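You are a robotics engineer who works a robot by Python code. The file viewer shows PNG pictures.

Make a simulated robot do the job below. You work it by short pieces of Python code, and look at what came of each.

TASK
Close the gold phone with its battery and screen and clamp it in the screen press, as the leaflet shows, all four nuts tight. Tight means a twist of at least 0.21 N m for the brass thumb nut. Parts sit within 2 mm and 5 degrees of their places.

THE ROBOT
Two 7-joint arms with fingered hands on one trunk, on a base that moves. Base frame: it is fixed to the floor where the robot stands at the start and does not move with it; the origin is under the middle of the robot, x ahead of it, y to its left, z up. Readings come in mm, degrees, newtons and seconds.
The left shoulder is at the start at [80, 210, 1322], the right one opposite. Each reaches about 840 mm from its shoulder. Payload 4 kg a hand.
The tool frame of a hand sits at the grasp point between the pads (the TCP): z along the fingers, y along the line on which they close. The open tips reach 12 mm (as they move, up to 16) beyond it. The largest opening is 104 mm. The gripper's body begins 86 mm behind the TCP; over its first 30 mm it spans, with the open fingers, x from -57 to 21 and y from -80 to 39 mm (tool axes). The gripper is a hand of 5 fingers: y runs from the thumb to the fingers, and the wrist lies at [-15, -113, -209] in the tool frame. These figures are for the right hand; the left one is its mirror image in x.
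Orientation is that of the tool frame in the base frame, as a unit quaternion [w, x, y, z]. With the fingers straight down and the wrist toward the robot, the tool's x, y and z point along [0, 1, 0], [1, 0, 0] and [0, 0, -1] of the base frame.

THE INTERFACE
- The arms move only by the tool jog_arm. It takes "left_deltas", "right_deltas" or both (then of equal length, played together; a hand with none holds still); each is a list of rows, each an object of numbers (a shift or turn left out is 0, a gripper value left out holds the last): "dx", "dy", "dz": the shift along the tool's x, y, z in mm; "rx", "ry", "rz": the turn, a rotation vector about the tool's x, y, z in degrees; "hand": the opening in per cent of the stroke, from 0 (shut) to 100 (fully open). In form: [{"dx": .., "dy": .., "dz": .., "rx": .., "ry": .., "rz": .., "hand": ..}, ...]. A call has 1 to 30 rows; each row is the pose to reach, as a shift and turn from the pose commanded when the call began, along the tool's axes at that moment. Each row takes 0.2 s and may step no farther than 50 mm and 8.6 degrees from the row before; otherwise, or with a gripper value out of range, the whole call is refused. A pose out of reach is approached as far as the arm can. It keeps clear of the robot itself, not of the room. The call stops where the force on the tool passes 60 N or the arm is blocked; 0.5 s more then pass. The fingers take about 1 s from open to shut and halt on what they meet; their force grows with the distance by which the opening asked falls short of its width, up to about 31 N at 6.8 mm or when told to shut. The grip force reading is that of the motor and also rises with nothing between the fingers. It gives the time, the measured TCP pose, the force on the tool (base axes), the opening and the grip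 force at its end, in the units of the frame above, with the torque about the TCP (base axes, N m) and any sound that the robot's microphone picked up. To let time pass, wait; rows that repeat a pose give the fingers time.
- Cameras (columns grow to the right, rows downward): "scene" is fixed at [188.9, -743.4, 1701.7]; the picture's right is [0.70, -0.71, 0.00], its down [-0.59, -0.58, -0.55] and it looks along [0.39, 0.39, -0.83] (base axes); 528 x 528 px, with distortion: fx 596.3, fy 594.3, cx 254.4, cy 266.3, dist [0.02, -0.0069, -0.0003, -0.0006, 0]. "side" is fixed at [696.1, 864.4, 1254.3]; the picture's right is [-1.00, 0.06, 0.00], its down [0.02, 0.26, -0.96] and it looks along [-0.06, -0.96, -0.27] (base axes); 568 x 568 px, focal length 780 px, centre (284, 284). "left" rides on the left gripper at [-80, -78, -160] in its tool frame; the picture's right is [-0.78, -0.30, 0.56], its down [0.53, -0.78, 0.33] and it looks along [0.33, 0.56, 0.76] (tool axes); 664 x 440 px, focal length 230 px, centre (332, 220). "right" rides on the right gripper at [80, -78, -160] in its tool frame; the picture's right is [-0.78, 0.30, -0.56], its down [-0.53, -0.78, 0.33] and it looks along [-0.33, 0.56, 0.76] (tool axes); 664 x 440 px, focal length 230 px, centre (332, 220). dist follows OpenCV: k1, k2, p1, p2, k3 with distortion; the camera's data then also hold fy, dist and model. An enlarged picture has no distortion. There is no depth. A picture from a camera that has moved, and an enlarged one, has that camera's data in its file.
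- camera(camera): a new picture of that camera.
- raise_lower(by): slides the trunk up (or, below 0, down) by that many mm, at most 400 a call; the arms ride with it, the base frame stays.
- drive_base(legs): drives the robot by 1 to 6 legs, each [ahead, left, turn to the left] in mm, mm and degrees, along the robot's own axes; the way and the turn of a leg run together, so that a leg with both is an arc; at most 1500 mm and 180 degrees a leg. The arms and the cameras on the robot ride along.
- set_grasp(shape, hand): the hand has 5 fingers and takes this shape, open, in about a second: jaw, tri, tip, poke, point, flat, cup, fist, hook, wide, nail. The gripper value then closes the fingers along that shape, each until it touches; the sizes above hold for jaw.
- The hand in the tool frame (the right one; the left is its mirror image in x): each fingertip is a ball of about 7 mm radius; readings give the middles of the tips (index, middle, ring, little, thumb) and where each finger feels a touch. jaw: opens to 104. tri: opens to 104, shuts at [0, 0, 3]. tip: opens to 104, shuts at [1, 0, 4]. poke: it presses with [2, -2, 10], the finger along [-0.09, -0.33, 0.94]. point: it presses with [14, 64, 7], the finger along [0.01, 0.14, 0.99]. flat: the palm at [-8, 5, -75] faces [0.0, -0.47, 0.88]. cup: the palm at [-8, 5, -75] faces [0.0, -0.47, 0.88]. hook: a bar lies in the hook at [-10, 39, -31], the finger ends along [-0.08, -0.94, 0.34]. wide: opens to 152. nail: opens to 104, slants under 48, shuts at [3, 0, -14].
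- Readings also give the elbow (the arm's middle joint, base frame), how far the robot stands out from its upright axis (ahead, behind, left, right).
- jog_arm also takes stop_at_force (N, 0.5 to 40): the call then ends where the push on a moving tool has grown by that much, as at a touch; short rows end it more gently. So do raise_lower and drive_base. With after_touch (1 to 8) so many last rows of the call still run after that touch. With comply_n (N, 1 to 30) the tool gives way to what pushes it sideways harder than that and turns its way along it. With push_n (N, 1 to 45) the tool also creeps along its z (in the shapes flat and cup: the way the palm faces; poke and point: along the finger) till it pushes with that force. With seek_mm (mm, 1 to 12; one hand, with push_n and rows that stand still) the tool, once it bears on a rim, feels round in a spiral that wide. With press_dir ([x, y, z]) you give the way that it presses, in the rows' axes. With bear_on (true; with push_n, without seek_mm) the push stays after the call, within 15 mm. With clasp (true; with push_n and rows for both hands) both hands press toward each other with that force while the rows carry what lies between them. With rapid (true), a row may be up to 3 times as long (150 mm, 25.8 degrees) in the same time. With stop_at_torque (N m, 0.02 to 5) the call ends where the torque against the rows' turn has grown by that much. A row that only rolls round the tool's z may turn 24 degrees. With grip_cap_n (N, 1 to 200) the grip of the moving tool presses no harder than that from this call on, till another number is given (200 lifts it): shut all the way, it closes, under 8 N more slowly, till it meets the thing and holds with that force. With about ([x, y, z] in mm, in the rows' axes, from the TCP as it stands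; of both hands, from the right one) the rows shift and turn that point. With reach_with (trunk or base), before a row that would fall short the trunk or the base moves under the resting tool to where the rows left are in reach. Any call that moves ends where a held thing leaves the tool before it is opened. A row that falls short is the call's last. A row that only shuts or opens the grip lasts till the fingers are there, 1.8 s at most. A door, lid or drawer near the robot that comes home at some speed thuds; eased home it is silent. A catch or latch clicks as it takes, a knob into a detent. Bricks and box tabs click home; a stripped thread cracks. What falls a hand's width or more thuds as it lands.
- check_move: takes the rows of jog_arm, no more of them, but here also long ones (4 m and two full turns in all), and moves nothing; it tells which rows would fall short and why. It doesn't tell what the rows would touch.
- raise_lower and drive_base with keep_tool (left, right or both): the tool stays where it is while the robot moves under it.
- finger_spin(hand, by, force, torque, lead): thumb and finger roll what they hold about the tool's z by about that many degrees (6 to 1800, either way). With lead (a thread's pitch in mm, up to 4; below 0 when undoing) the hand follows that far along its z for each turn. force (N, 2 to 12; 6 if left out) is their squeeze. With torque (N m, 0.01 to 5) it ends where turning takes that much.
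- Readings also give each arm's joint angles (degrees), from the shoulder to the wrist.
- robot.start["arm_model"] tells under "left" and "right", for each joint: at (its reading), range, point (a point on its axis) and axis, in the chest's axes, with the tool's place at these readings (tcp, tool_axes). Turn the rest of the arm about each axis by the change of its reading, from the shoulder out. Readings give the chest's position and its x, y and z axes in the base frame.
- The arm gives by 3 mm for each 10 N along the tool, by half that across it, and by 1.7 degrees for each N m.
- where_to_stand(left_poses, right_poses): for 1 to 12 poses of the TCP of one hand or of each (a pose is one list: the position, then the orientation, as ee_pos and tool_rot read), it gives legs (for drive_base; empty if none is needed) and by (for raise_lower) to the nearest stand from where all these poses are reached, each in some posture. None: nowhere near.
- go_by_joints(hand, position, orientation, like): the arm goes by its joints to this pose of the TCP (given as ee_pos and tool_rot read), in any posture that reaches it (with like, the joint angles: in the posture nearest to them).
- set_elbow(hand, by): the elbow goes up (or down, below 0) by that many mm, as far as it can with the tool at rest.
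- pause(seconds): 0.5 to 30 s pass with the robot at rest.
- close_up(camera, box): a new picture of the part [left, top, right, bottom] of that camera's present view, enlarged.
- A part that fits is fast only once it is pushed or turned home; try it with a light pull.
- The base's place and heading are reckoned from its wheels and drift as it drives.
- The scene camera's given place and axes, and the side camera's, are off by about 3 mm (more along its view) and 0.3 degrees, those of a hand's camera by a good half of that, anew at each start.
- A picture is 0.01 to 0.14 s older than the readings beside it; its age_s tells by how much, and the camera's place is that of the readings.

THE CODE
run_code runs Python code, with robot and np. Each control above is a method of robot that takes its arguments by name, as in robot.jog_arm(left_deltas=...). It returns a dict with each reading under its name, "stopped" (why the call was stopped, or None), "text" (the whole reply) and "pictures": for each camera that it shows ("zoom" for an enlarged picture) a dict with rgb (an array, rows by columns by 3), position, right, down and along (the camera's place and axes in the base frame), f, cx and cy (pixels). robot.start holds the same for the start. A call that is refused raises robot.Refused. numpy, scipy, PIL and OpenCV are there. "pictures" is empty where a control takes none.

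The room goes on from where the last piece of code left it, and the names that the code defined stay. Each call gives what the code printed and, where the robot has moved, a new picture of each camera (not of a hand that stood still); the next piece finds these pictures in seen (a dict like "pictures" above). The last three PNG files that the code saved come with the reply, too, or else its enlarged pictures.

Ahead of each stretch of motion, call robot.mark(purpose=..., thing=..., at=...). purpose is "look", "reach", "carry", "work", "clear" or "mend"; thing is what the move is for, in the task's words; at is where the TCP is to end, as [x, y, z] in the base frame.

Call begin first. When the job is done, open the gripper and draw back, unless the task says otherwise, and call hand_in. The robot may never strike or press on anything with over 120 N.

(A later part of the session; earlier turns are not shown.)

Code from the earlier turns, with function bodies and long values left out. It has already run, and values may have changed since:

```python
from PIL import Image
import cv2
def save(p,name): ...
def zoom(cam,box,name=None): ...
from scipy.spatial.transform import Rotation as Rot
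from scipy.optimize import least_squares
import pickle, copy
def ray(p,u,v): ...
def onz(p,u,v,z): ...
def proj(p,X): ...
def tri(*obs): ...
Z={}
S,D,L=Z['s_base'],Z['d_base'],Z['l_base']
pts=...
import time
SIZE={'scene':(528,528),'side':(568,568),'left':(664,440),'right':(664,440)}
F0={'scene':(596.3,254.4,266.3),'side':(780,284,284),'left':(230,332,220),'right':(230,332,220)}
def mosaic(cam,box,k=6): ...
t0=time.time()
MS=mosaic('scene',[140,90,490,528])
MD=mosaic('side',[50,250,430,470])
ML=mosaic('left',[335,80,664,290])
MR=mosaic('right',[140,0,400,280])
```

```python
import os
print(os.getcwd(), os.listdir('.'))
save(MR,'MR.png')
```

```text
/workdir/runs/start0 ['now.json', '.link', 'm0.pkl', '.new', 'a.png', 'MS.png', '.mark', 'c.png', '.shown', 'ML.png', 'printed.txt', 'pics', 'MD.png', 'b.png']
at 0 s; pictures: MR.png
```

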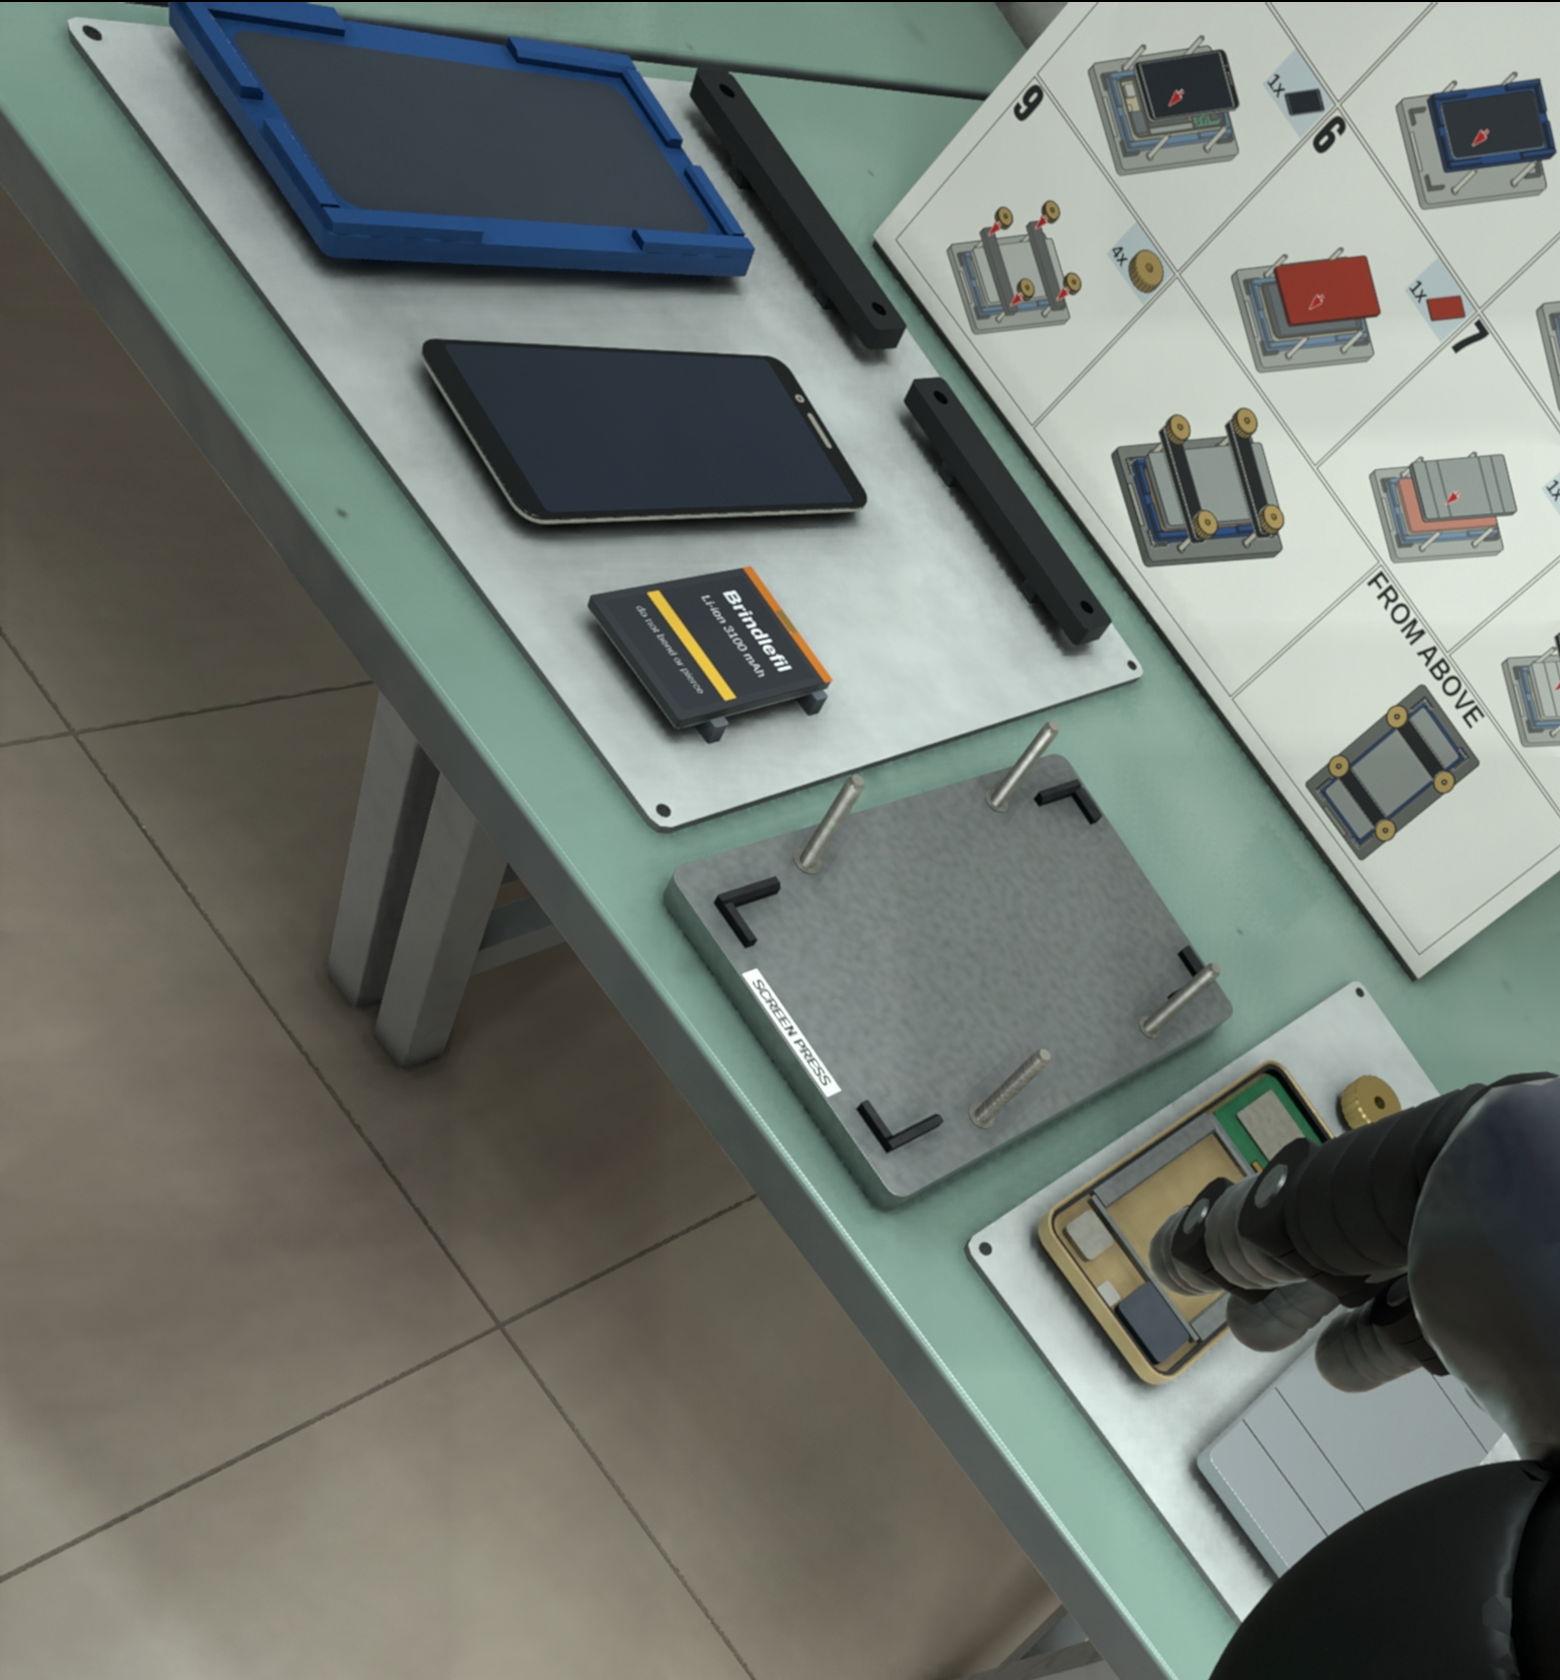

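View /workdir/runs/start0/MS.png

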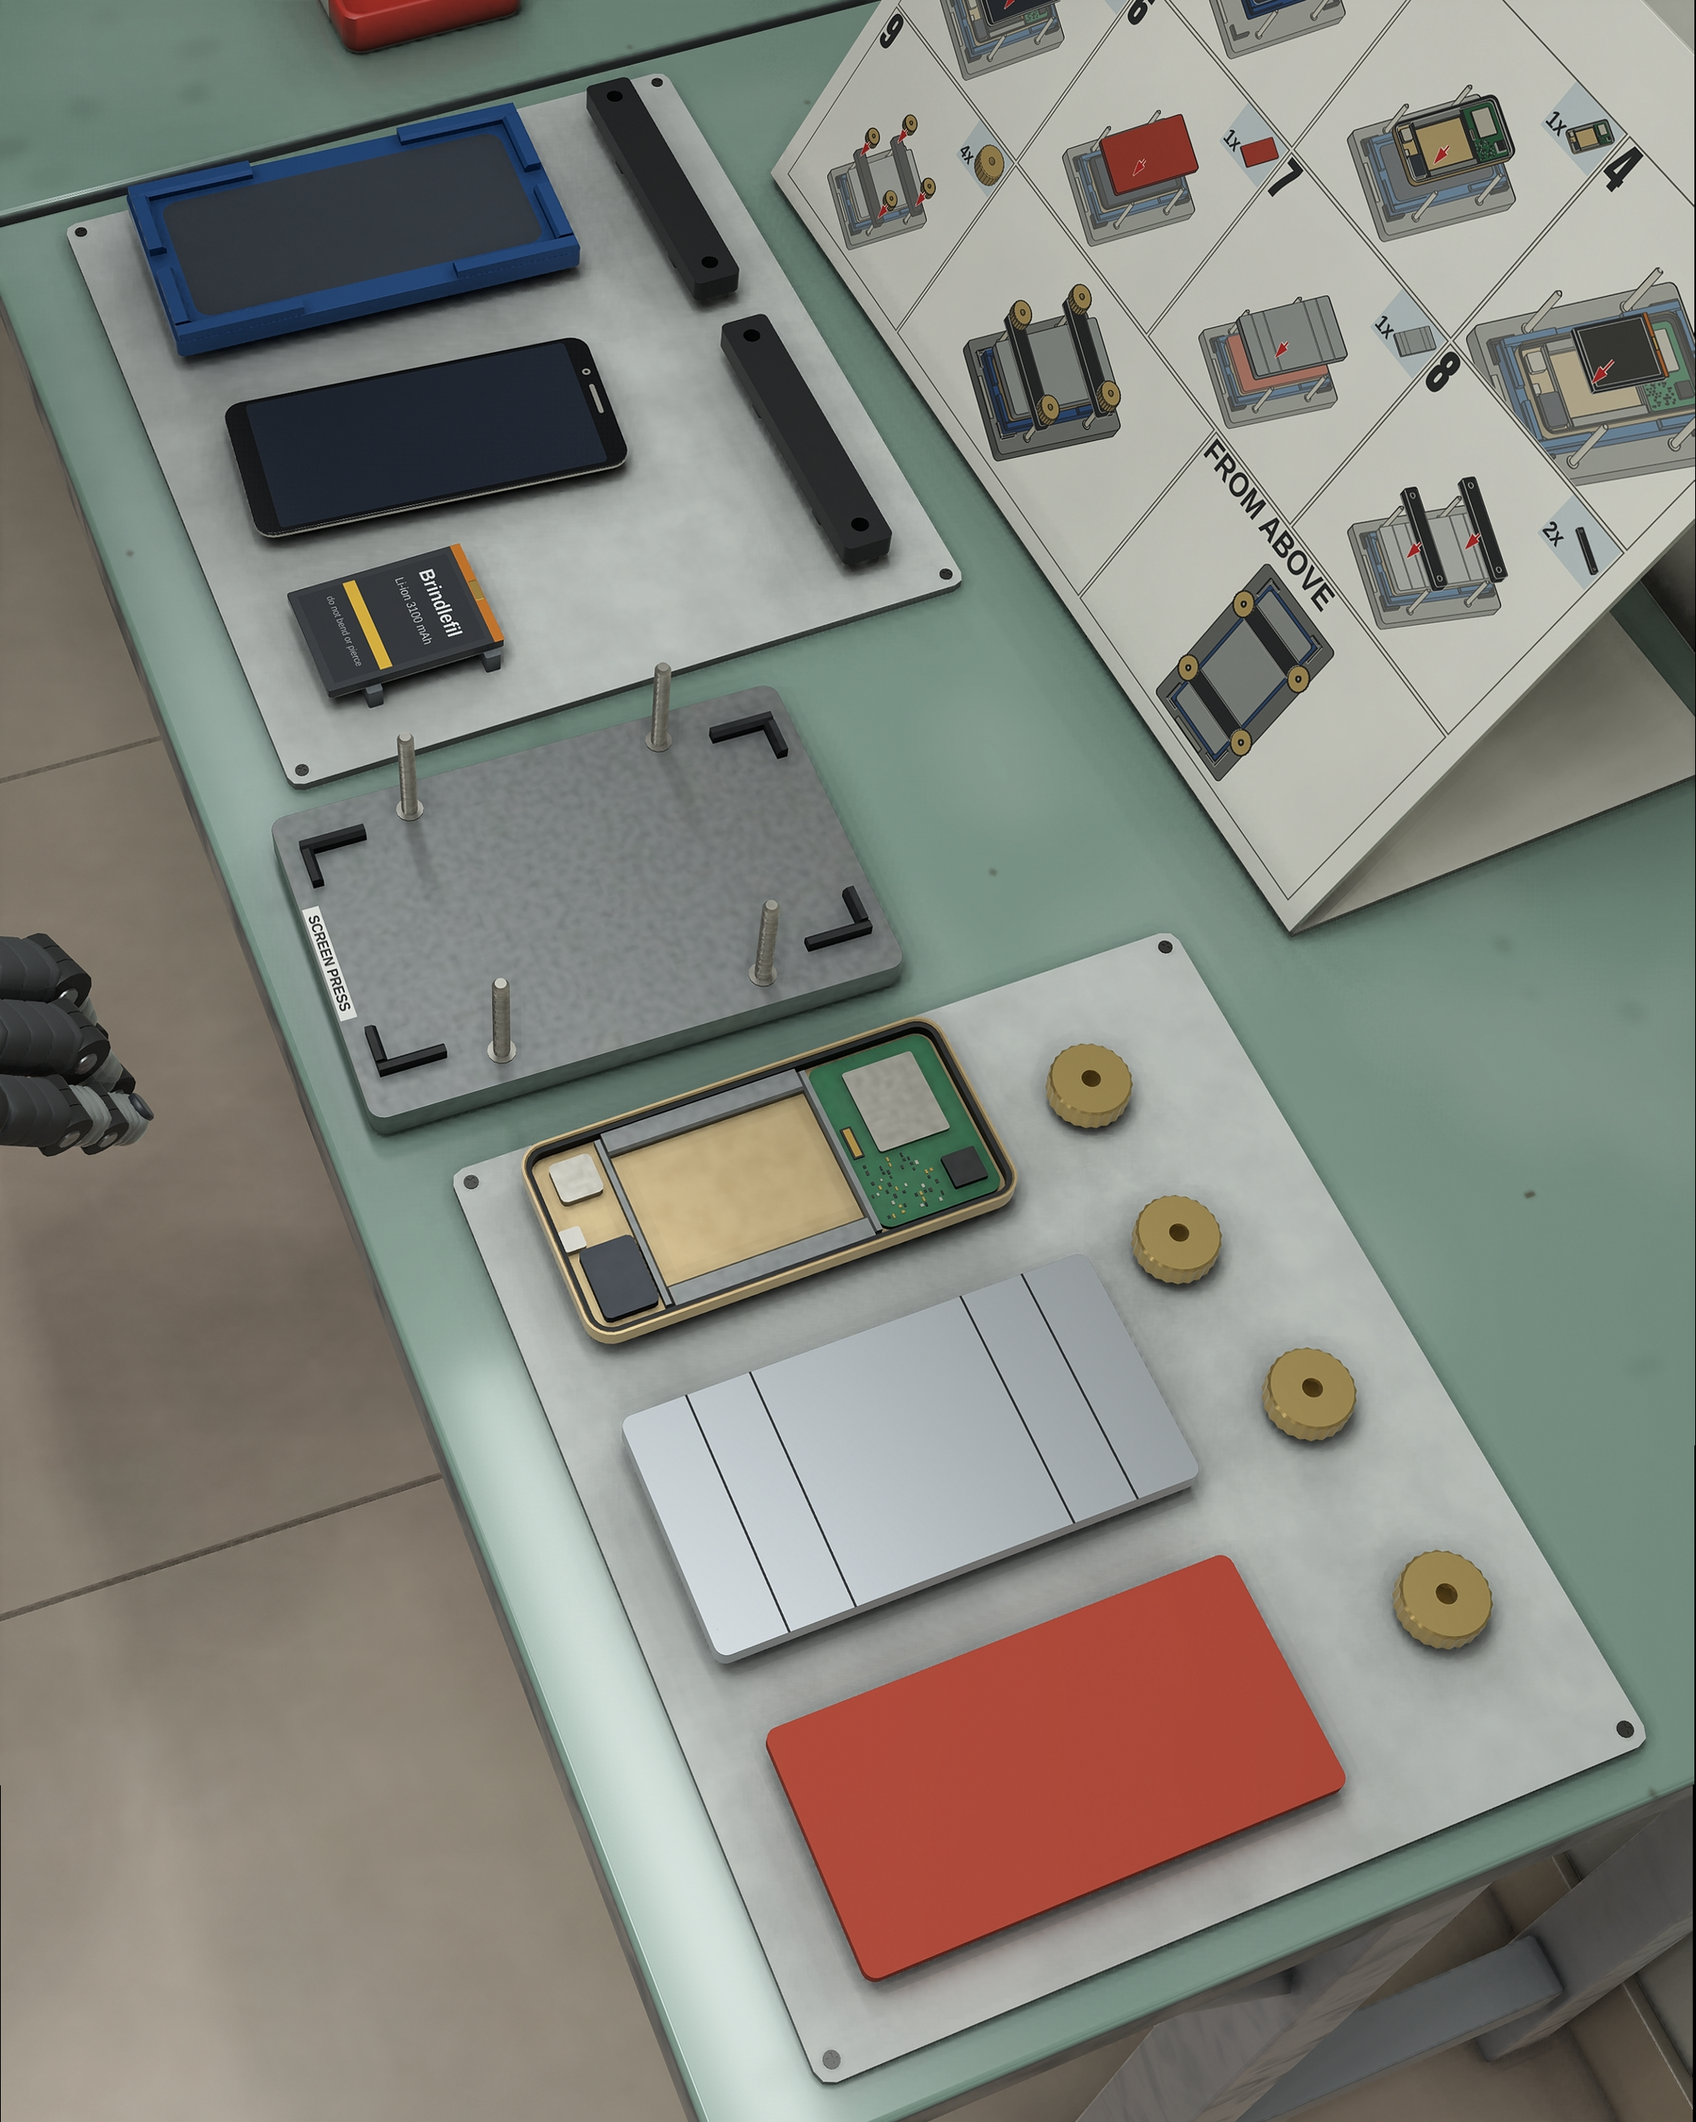

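View /workdir/runs/start0/MD.png

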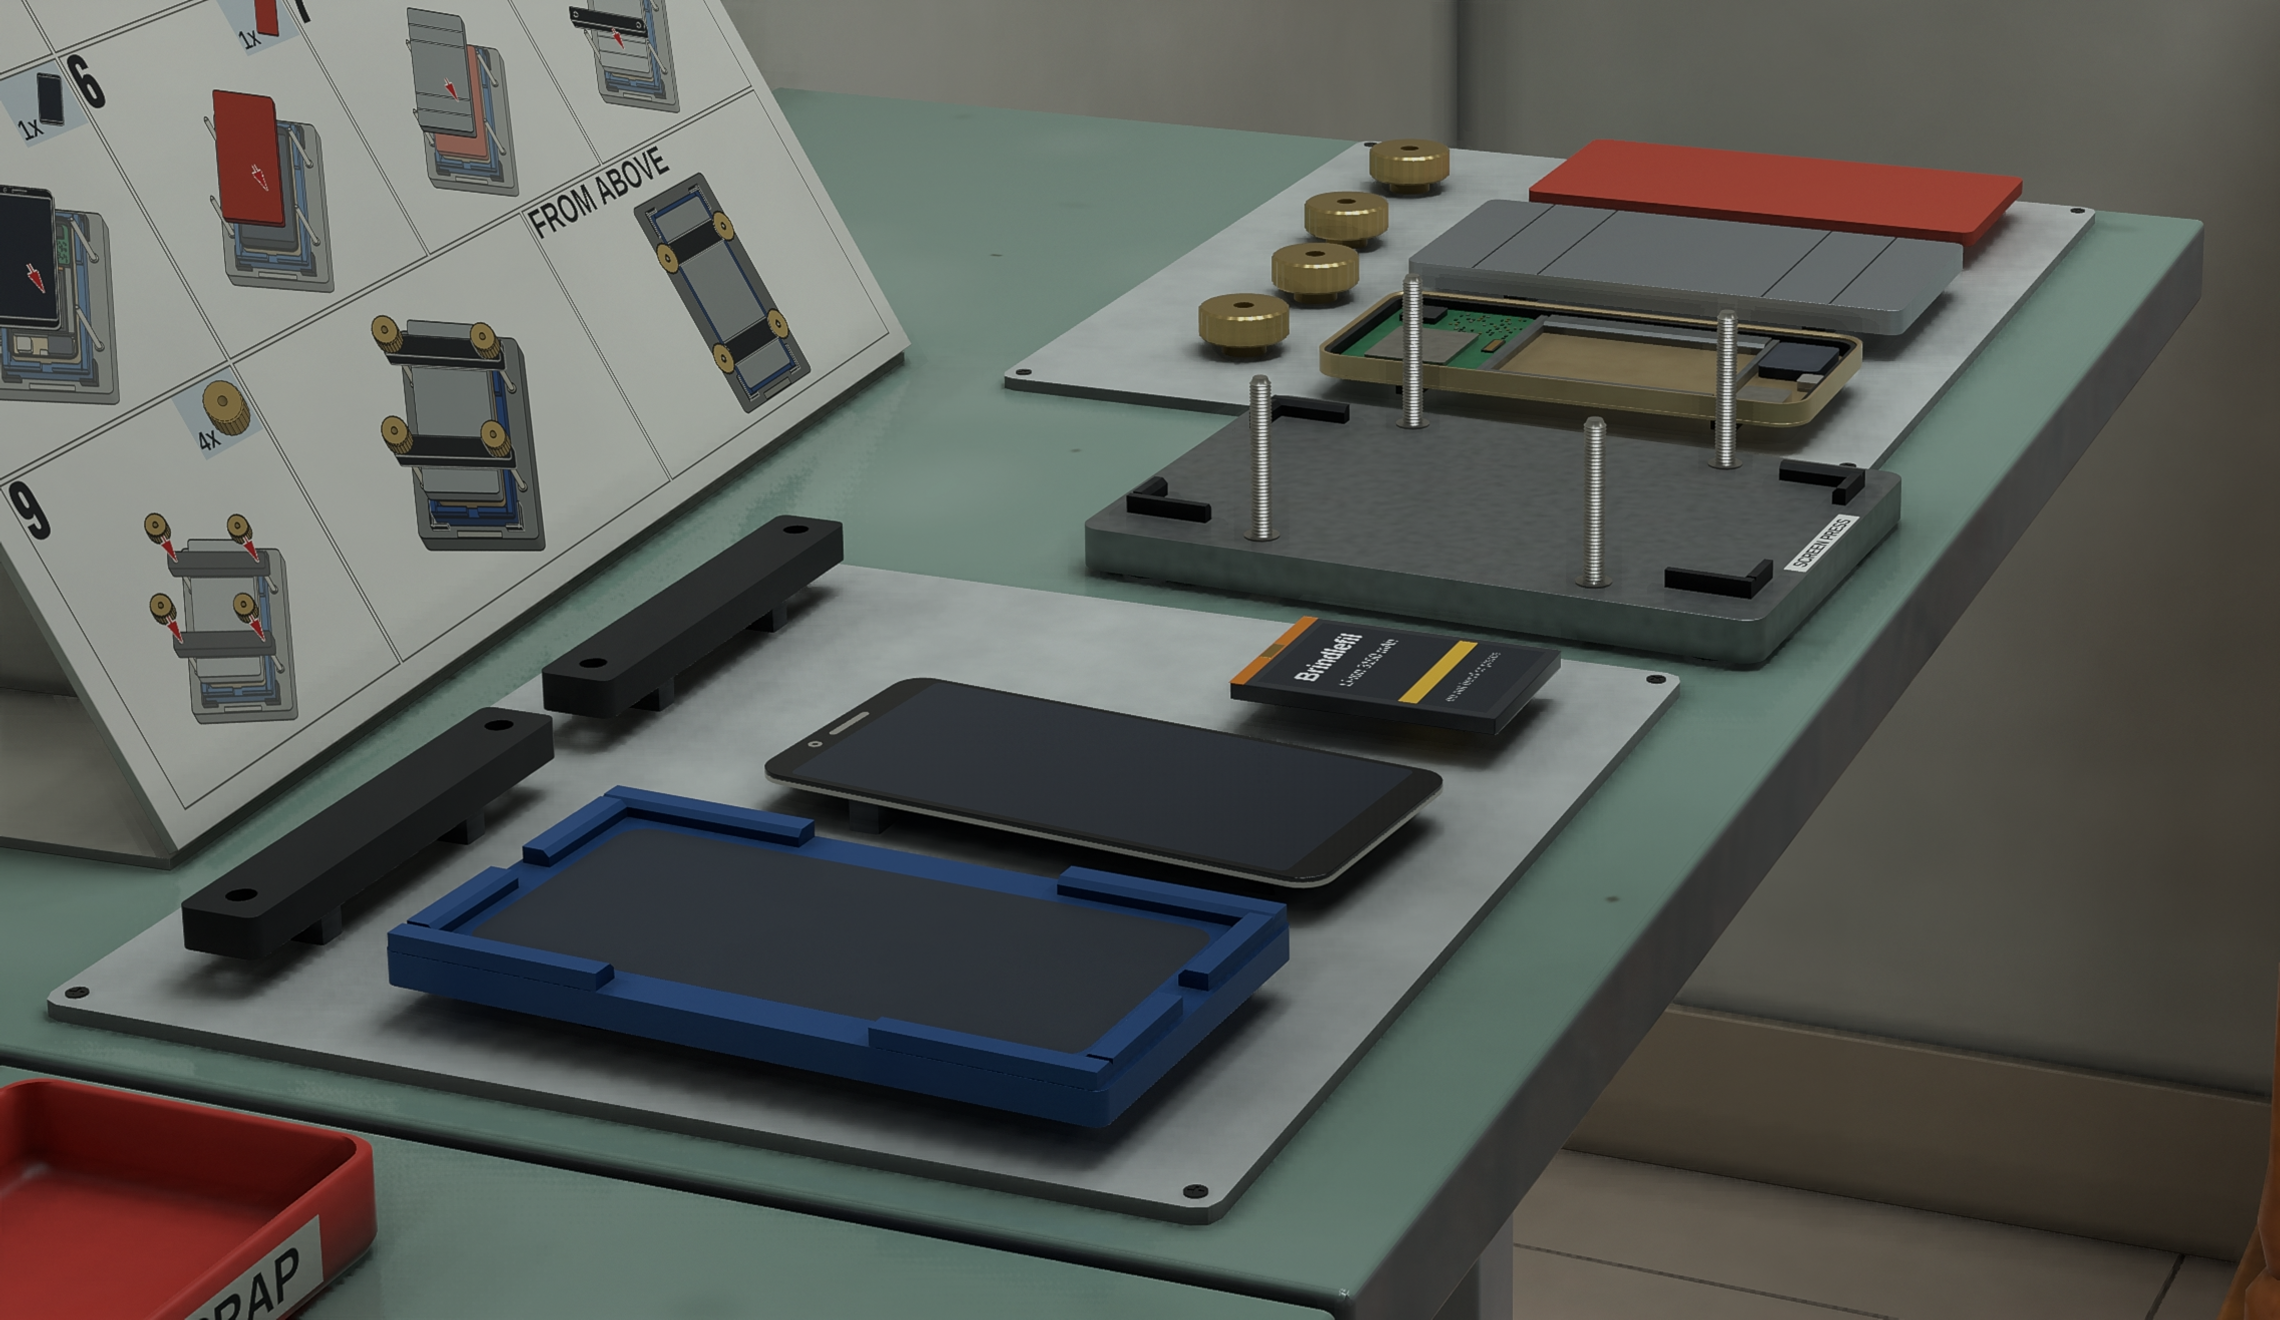

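```python
k=2100/1723
oS={'TL_nl':(82,236),'TL_fl':(667,84),'TL_nr':(306,782),'TL_fr':(961,583),'TR_nl':(478,1200),'TR_fl':(1184,962),'TR_nr':(844,2092),'TR_fr':(1650,1757),
'NL':(411,749),'FL':(674,678),'NR':(508,998),'FR':(784,918),'B1a':(624,98),'B1b':(721,266),'B2a':(763,341),'B2b':(873,533),'N1':(1108,1095),'N2':(1197,1252),'N3':(1333,1409),'N4':(1469,1618)}
oS={n:(u*k,v*k) for n,(u,v) in oS.items()}
oD={'TL_nl':(1195,1191),'TL_fl':(77,992),'TL_nr':(1656,679),'TR_fl':(1023,372),'TR_nr':(2077,210),'NL':(1595,420),'FL':(1260,378),'NR':(1727,312),'FR':(1412,277),
'B1a':(241,894),'B1b':(498,725),'B2a':(592,663),'B2b':(796,529),'N1':(1243,305),'N2':(1315,254),'N3':(1346,201),'N4':(1409,148)}
oL={'TL_nl':(102,1128),'TL_fl':(110,559),'TL_nr':(1037,1066),'TL_fr':(860,322),'TR_fl':(1621,81),'NL':(1205,886),'FL':(1121,546),'NR':(1898,824),'FR':(1724,427),'B1a':(131,581),'B1b':(368,509),'B2a':(481,475),'B2b':(800,378)}
oR={'TL_nl':(92,33),'TL_nr':(663,810),'TL_fr':(1131,665),'TR_nl':(985,1248),'TR_fl':(1359,992),'NL':(857,780),'FL':(1052,727),'NR':(1044,1054),'FR':(1215,968),'B1a':(727,91),'B1b':(879,308),'B2a':(940,397),'B2b':(1087,607),'N1':(1379,1102)}
def blob(p,u,v,r=22,dark=True):
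    g=p['rgb'].astype(np.float32).mean(2)
    x0,y0=max(0,int(u-r)),max(0,int(v-r)); s=cv2.GaussianBlur(g[y0:int(v+r)+1,x0:int(u+r)+1],(0,0),1.0)
    if not dark: s=-s
    iu,iv=int(u-x0),int(v-y0)
    c=np.median(s[iv-2:iv+3,iu-2:iu+3]); bg=np.percentile(s,65)
    m=(s<(c+bg)/2).astype(np.uint8)
    m=cv2.morphologyEx(m,cv2.MORPH_CLOSE,np.ones((3,3),np.uint8))
    n,lab=cv2.connectedComponents(m)
    l=lab[iv,iu]
    if l==0: return None
    ys,xs=np.nonzero(lab==l)
    if xs.min()==0 or ys.min()==0 or xs.max()==s.shape[1]-1 or ys.max()==s.shape[0]-1: return None
    return x0+xs.mean()+0.5,y0+ys.mean()+0.5
def sheet(items,name,r=24,k=4,cols=10):
    tiles=[]
    for p,n,u,v in items:
        M=np.array([[k,0,-k*(u-0.5)+r*k-0.5],[0,k,-k*(v-0.5)+r*k-0.5]])
        t=cv2.warpAffine(p['rgb'],M,(2*r*k,2*r*k),flags=cv2.INTER_CUBIC)
        t=(255*(t/255.)**0.7).astype(np.uint8)
        cv2.drawMarker(t,(r*k,r*k),(255,0,0),cv2.MARKER_CROSS,14,1); cv2.putText(t,n,(2,14),0,0.5,(255,255,0),1); tiles.append(t)
    while len(tiles)%cols: tiles.append(np.zeros_like(tiles[0]))
    Image.fromarray(np.vstack([np.hstack(tiles[i:i+cols]) for i in range(0,len(tiles),cols)])).save(name)
items=[]
for p,o in ((MS,oS),(MD,oD),(ML,oL),(MR,oR)):
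    for n in o:
        if n[0] in 'TB' or n in('N1','N2','N3','N4'):
            b=blob(p,*o[n])
            if b and np.hypot(b[0]-o[n][0],b[1]-o[n][1])<3.5: o[n]=b
            else: print('no',p['cam'],n,b)
        items.append((p,p['cam'][:2]+n,*o[n]))
sheet(items,'a.png')
```

```text
no side TR_nr None
at 0 s; pictures: a.png
```

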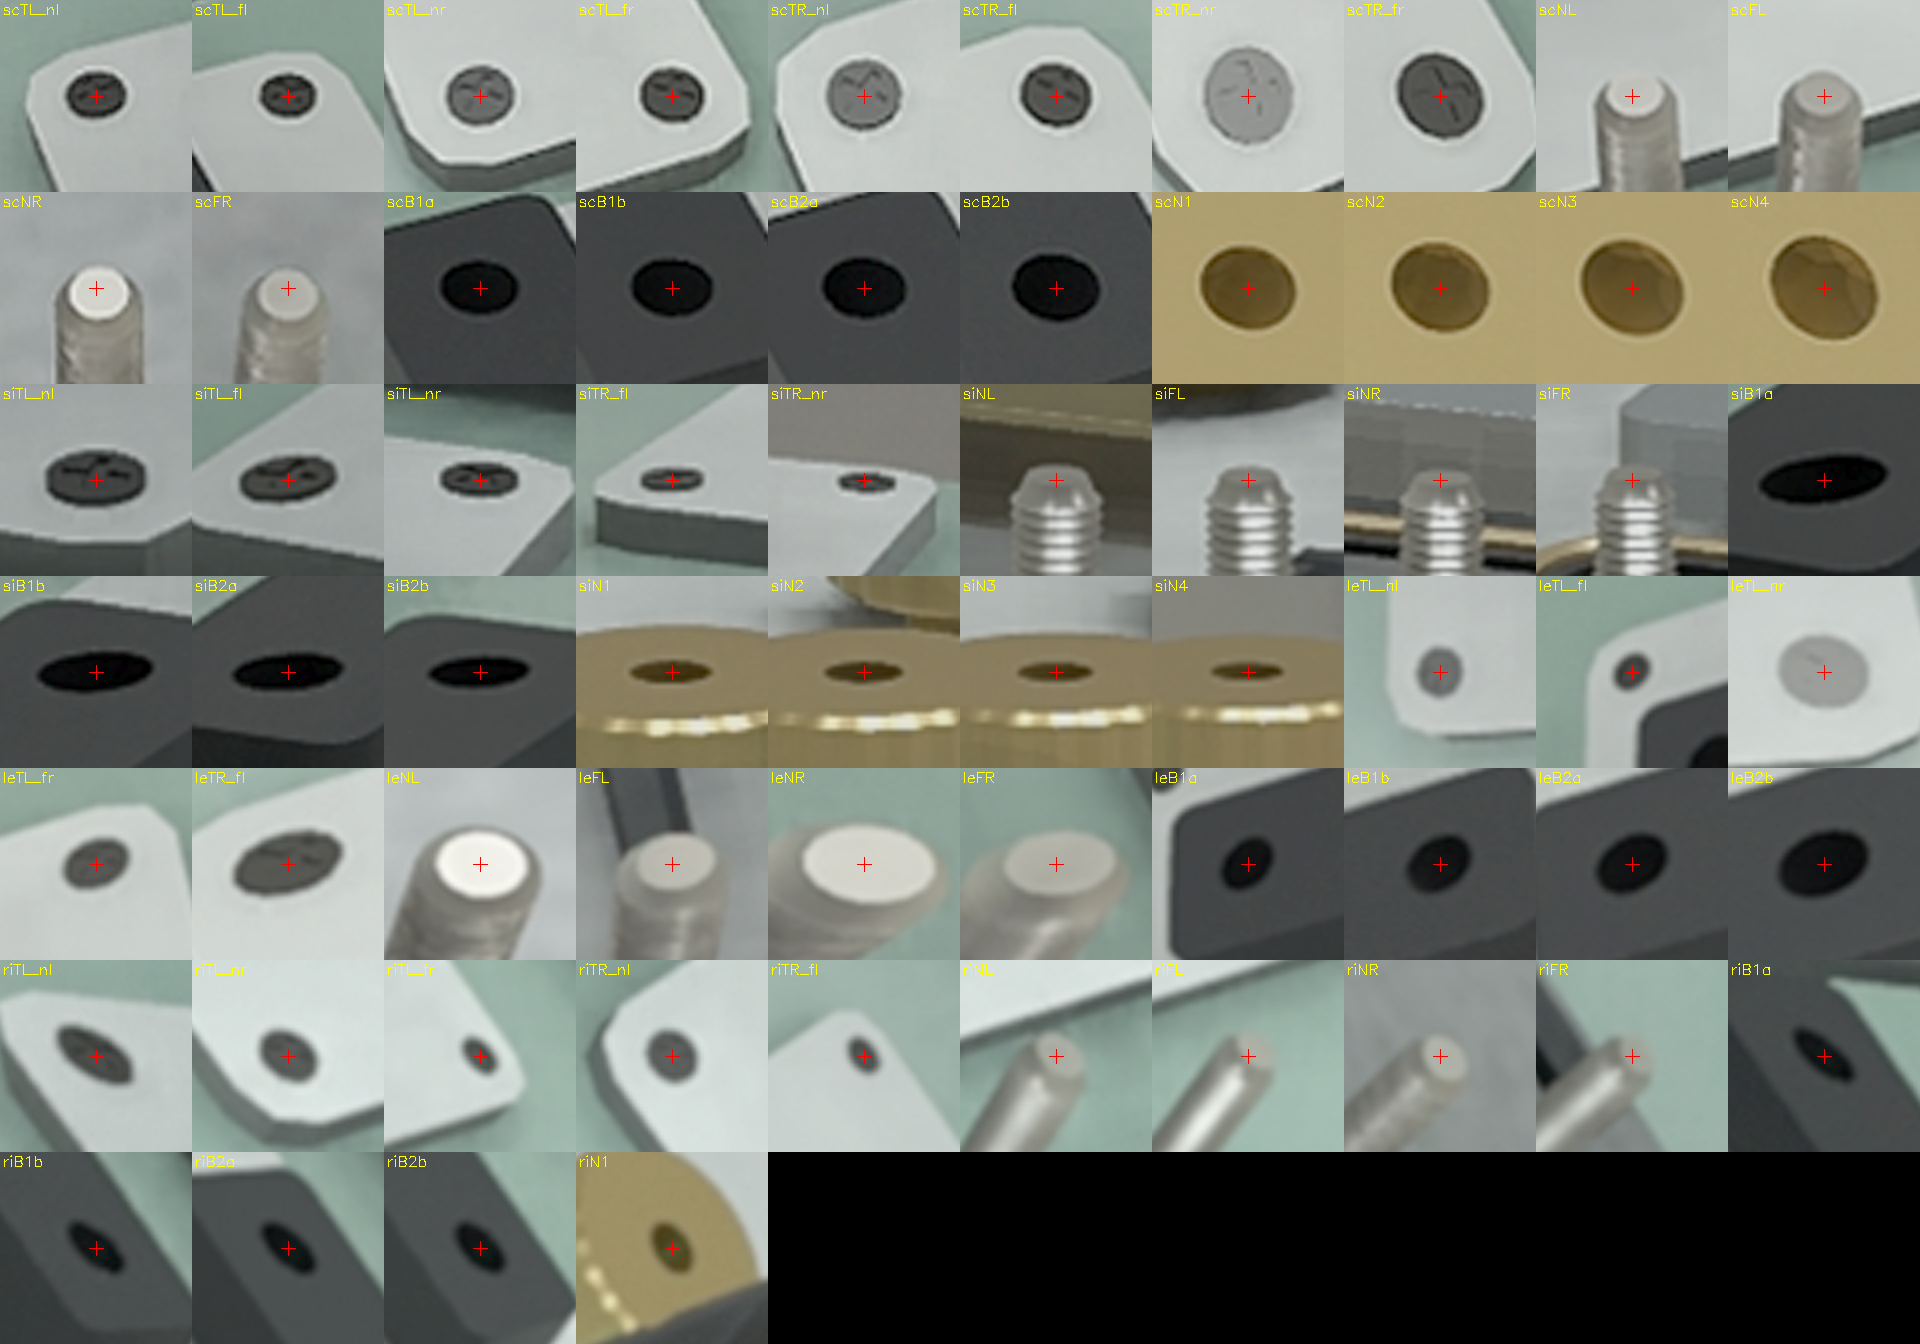

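```python
def adj(o,d):
    for n,(a,b) in d.items(): o[n]=(o[n][0]+a,o[n][1]+b)
adj(oD,{'NL':(0,-1.7),'FL':(0,-1.7),'NR':(0.3,-1),'FR':(0.3,-2),'TR_nr':(0.7,0.5)})
adj(oS,{'NR':(.8,1.3),'FR':(0,1.5),'NL':(.8,0),'FL':(0,-.5)})
adj(oL,{'NR':(1.2,0),'FR':(.8,-.2),'FL':(.8,-.5),'NL':(.4,0)})
adj(oR,{'NR':(1,.5),'FR':(1,0),'FL':(1,-.5),'NL':(.5,-.5)})
def camR(p):
    R=np.stack([p['right'],p['down'],p['along']],1); U,_,Vt=np.linalg.svd(R); return U@Vt
def corr(p,c):
    R=camR(p); q=dict(p); q['position']=np.array(p['position'])+R@c[:3]
    R2=R@Rot.from_rotvec(np.radians(c[3:6])).as_matrix()
    q['right'],q['down'],q['along']=R2.T
    return q
views=[(MS,oS),(MD,oD),(ML,oL),(MR,oR)]
cams=['scene','side','left','right']
names=sorted(oS)
groups=[[n for n in names if n[0]=='T'],['NL','FL','NR','FR'],['N1','N2','N3','N4'],[n for n in names if n[0]=='B']]
X0={}
for n in names:
    ob=[(p,*o[n]) for p,o in views if n in o]
    X0[n]=tri(*ob)[0] if len(ob)>1 else onz(MS,*oS[n],822)
sig={'scene':np.array([3,3,5,.3,.3,.3]),'side':np.array([3,3,5,.3,.3,.3]),'left':np.array([1.7,1.7,2.8,.17,.17,.17]),'right':np.array([1.7,1.7,2.8,.17,.17,.17])}
def res(x):
    C=x[:24].reshape(4,6); P=dict(zip(names,x[24:].reshape(-1,3))); r=[]
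    for (p,o),c in zip(views,C):
        q=corr(p,c)
        r.append(((proj(q,[P[n] for n in o])-np.array(list(o.values())))/0.6).ravel())
    for cn,c in zip(cams,C): r.append(c/sig[cn])
    for g in groups:
        z=np.array([P[n][2] for n in g]); r.append((z-z.mean())/0.1)
    return np.concatenate(r)
s=least_squares(res,np.concatenate([np.zeros(24),np.concatenate([X0[n] for n in names])]))
C=dict(zip(cams,s.x[:24].reshape(4,6))); P=dict(zip(names,s.x[24:].reshape(-1,3)))
print(C); print(np.sqrt(np.mean(s.fun**2)),np.abs(s.fun).max())
cov=np.linalg.inv(s.jac.T@s.jac); sd=np.sqrt(np.diag(cov))
for i,n in enumerate(names): print(n,P[n],sd[24+3*i:27+3*i])
for a,b in (('NL','FL'),('NR','FR'),('NL','NR'),('FL','FR'),('B1a','B1b'),('B2a','B2b'),('TL_nl','TL_fl'),('TR_nl','TR_fl'),('TL_nl','TL_nr'),('TR_nl','TR_nr')):
    d=P[b]-P[a]; print(a,b,np.linalg.norm(d).round(2),np.degrees(np.arctan2(d[1],d[0])).round(2))
```

```text
{'scene': array([-0.22,  3.83,  2.63,  0.08,  0.18, -0.34]), 'side': array([-0.74, -0.01, -0.73,  0.09, -0.03,  0.12]), 'left': array([-1.09,  1.44, -0.39,  0.05,  0.11,  0.03]), 'right': array([ 1.59, -0.64,  1.56, -0.06, -0.16, -0.02])}
0.3240670790294537 1.486946517894694
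B1a [891.47 -90.46 842.11] [2.04 1.51 1.87]
B1b [ 847.88 -187.16  842.12] [1.94 1.41 1.87]
B2a [ 829.82 -227.23  842.12] [1.9  1.38 1.87]
B2b [ 786.21 -323.93  842.13] [1.83 1.37 1.87]
FL [ 661.7  -335.86  878.42] [1.56 1.3  1.79]
FR [ 614.63 -430.91  878.43] [1.53 1.38 1.79]
N1 [ 660.58 -539.65  838.18] [1.68 1.6  1.88]
N2 [ 635.68 -596.71  838.17] [1.68 1.7  1.89]
N3 [ 622.33 -660.63  838.17] [1.7  1.85 1.89]
N4 [ 596.51 -730.22  838.17] [1.72 2.01 1.89]
NL [ 575.66 -293.16  878.46] [1.41 1.23 1.79]
NR [ 528.58 -388.28  878.46] [1.4  1.29 1.79]
TL_fl [926.56 -83.2  823.42] [2.13 1.56 1.91]
TL_fr [ 804.06 -354.99  823.43] [1.9  1.41 1.91]
TL_nl [686.72  25.03 823.4 ] [1.57 1.54 1.9 ]
TL_nr [ 564.2  -246.89  823.41] [1.39 1.22 1.9 ]
TR_fl [ 729.28 -521.13  823.41] [1.8  1.6  1.91]
TR_fr [ 606.8  -792.93  823.41] [1.8  2.19 1.91]
TR_nl [ 489.42 -413.04  823.42] [1.38 1.33 1.91]
TR_nr [ 366.89 -684.93  823.41] [1.51 1.88 1.91]
NL FL 96.06 -26.4
NR FR 96.04 -26.36
NL NR 106.13 -116.33
FL FR 106.07 -116.34
B1a B1b 106.07 -114.26
B2a B2b 106.08 -114.27
TL_nl TL_fl 263.13 -24.29
TR_nl TR_fl 263.09 -24.26
TL_nl TL_nr 298.24 -114.25
TR_nl TR_nr 298.23 -114.26
at 0 s; pictures: none, as the robot has not moved
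```

```python
cS,cD,cL,cR=[corr(p,C[p['cam']]) for p in (MS,MD,ML,MR)]
PC=np.mean([P[n] for n in('NL','FL','NR','FR')],0); PC[2]=0
YAW=-26.36
def Rz(a): return Rot.from_euler('z',a,degrees=True).as_matrix()
RP=Rz(YAW)
def W(p): return np.asarray(p,float)@RP.T+PC      # press frame -> world
def U(p): return (np.asarray(p,float)-PC)@RP      # world -> press frame
def ortho(p,z,u0,u1,v0,v1,s=5,grid=10,gam=0.7):
    # picture: up = +u, left = +v
    us=u1-(np.arange(int((u1-u0)*s))+.5)/s; vs=v1-(np.arange(int((v1-v0)*s))+.5)/s
    V_,U_=np.meshgrid(vs,us); X=W(np.stack([U_,V_,np.full_like(U_,z)],-1).reshape(-1,3))
    uv=(proj(p,X)-0.5).astype(np.float32).reshape(*U_.shape,2)
    im=cv2.remap(p['rgb'],uv[...,0],uv[...,1],cv2.INTER_CUBIC)
    im=(255*(im/255.)**gam).astype(np.uint8)
    if grid:
        ov=im.copy()
        for u in np.arange(np.ceil(u0/grid)*grid,u1,grid):
            y=int((u1-u)*s); cv2.line(ov,(0,y),(im.shape[1],y),(0,255,255),1); cv2.putText(im,str(int(u)),(0,y-2),0,0.4,(255,255,0),1); cv2.putText(ov,str(int(u)),(0,y-2),0,0.4,(255,255,0),1)
        for v in np.arange(np.ceil(v0/grid)*grid,v1,grid):
            x=int((v1-v)*s); cv2.line(ov,(x,0),(x,im.shape[0]),(0,255,255),1); cv2.putText(im,str(int(v)),(x+1,12),0,0.4,(255,255,0),1); cv2.putText(ov,str(int(v)),(x+1,12),0,0.4,(255,255,0),1)
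        im=cv2.addWeighted(im,.75,ov,.25,0)
    return im
def sv(im,name): Image.fromarray(im).save(name)
for n in names: print(n,U(P[n]))
sv(ortho(cS,836,-120,190,70,420,s=5),'a.png')
sv(ortho(cS,836,-120,190,-410,-70,s=5),'b.png')
sv(np.hstack([ortho(c,837.4,-110,110,-75,75,s=6) for c in (cS,cL)]),'c.png')
```

```text
B1a [144.92 374.92 842.11]
B1b [148.8  268.92 842.12]
B2a [150.41 225.   842.12]
B2b [154.28 118.99 842.13]
FL [ 48.01  53.02 878.42]
FR [ 48.04 -53.05 878.43]
N1 [ 137.48 -130.08  838.18]
N2 [ 140.52 -192.26  838.17]
N3 [ 156.93 -255.46  838.17]
N4 [ 164.7  -329.28  838.17]
NL [-48.05  53.08 878.46]
NR [-48.   -53.05 878.46]
TL_fl [173.14 397.01 823.42]
TL_fr [184.05  99.09 823.43]
TL_nl [-89.82 387.49 823.4 ]
TL_nr [-78.86  89.45 823.41]
TR_fl [190.82 -82.98 823.41]
TR_fr [ 201.76 -380.9   823.41]
TR_nl [-72.09 -92.63 823.42]
TR_nr [ -61.16 -390.66  823.41]
at 0 s; pictures: a.png, b.png, c.png
```

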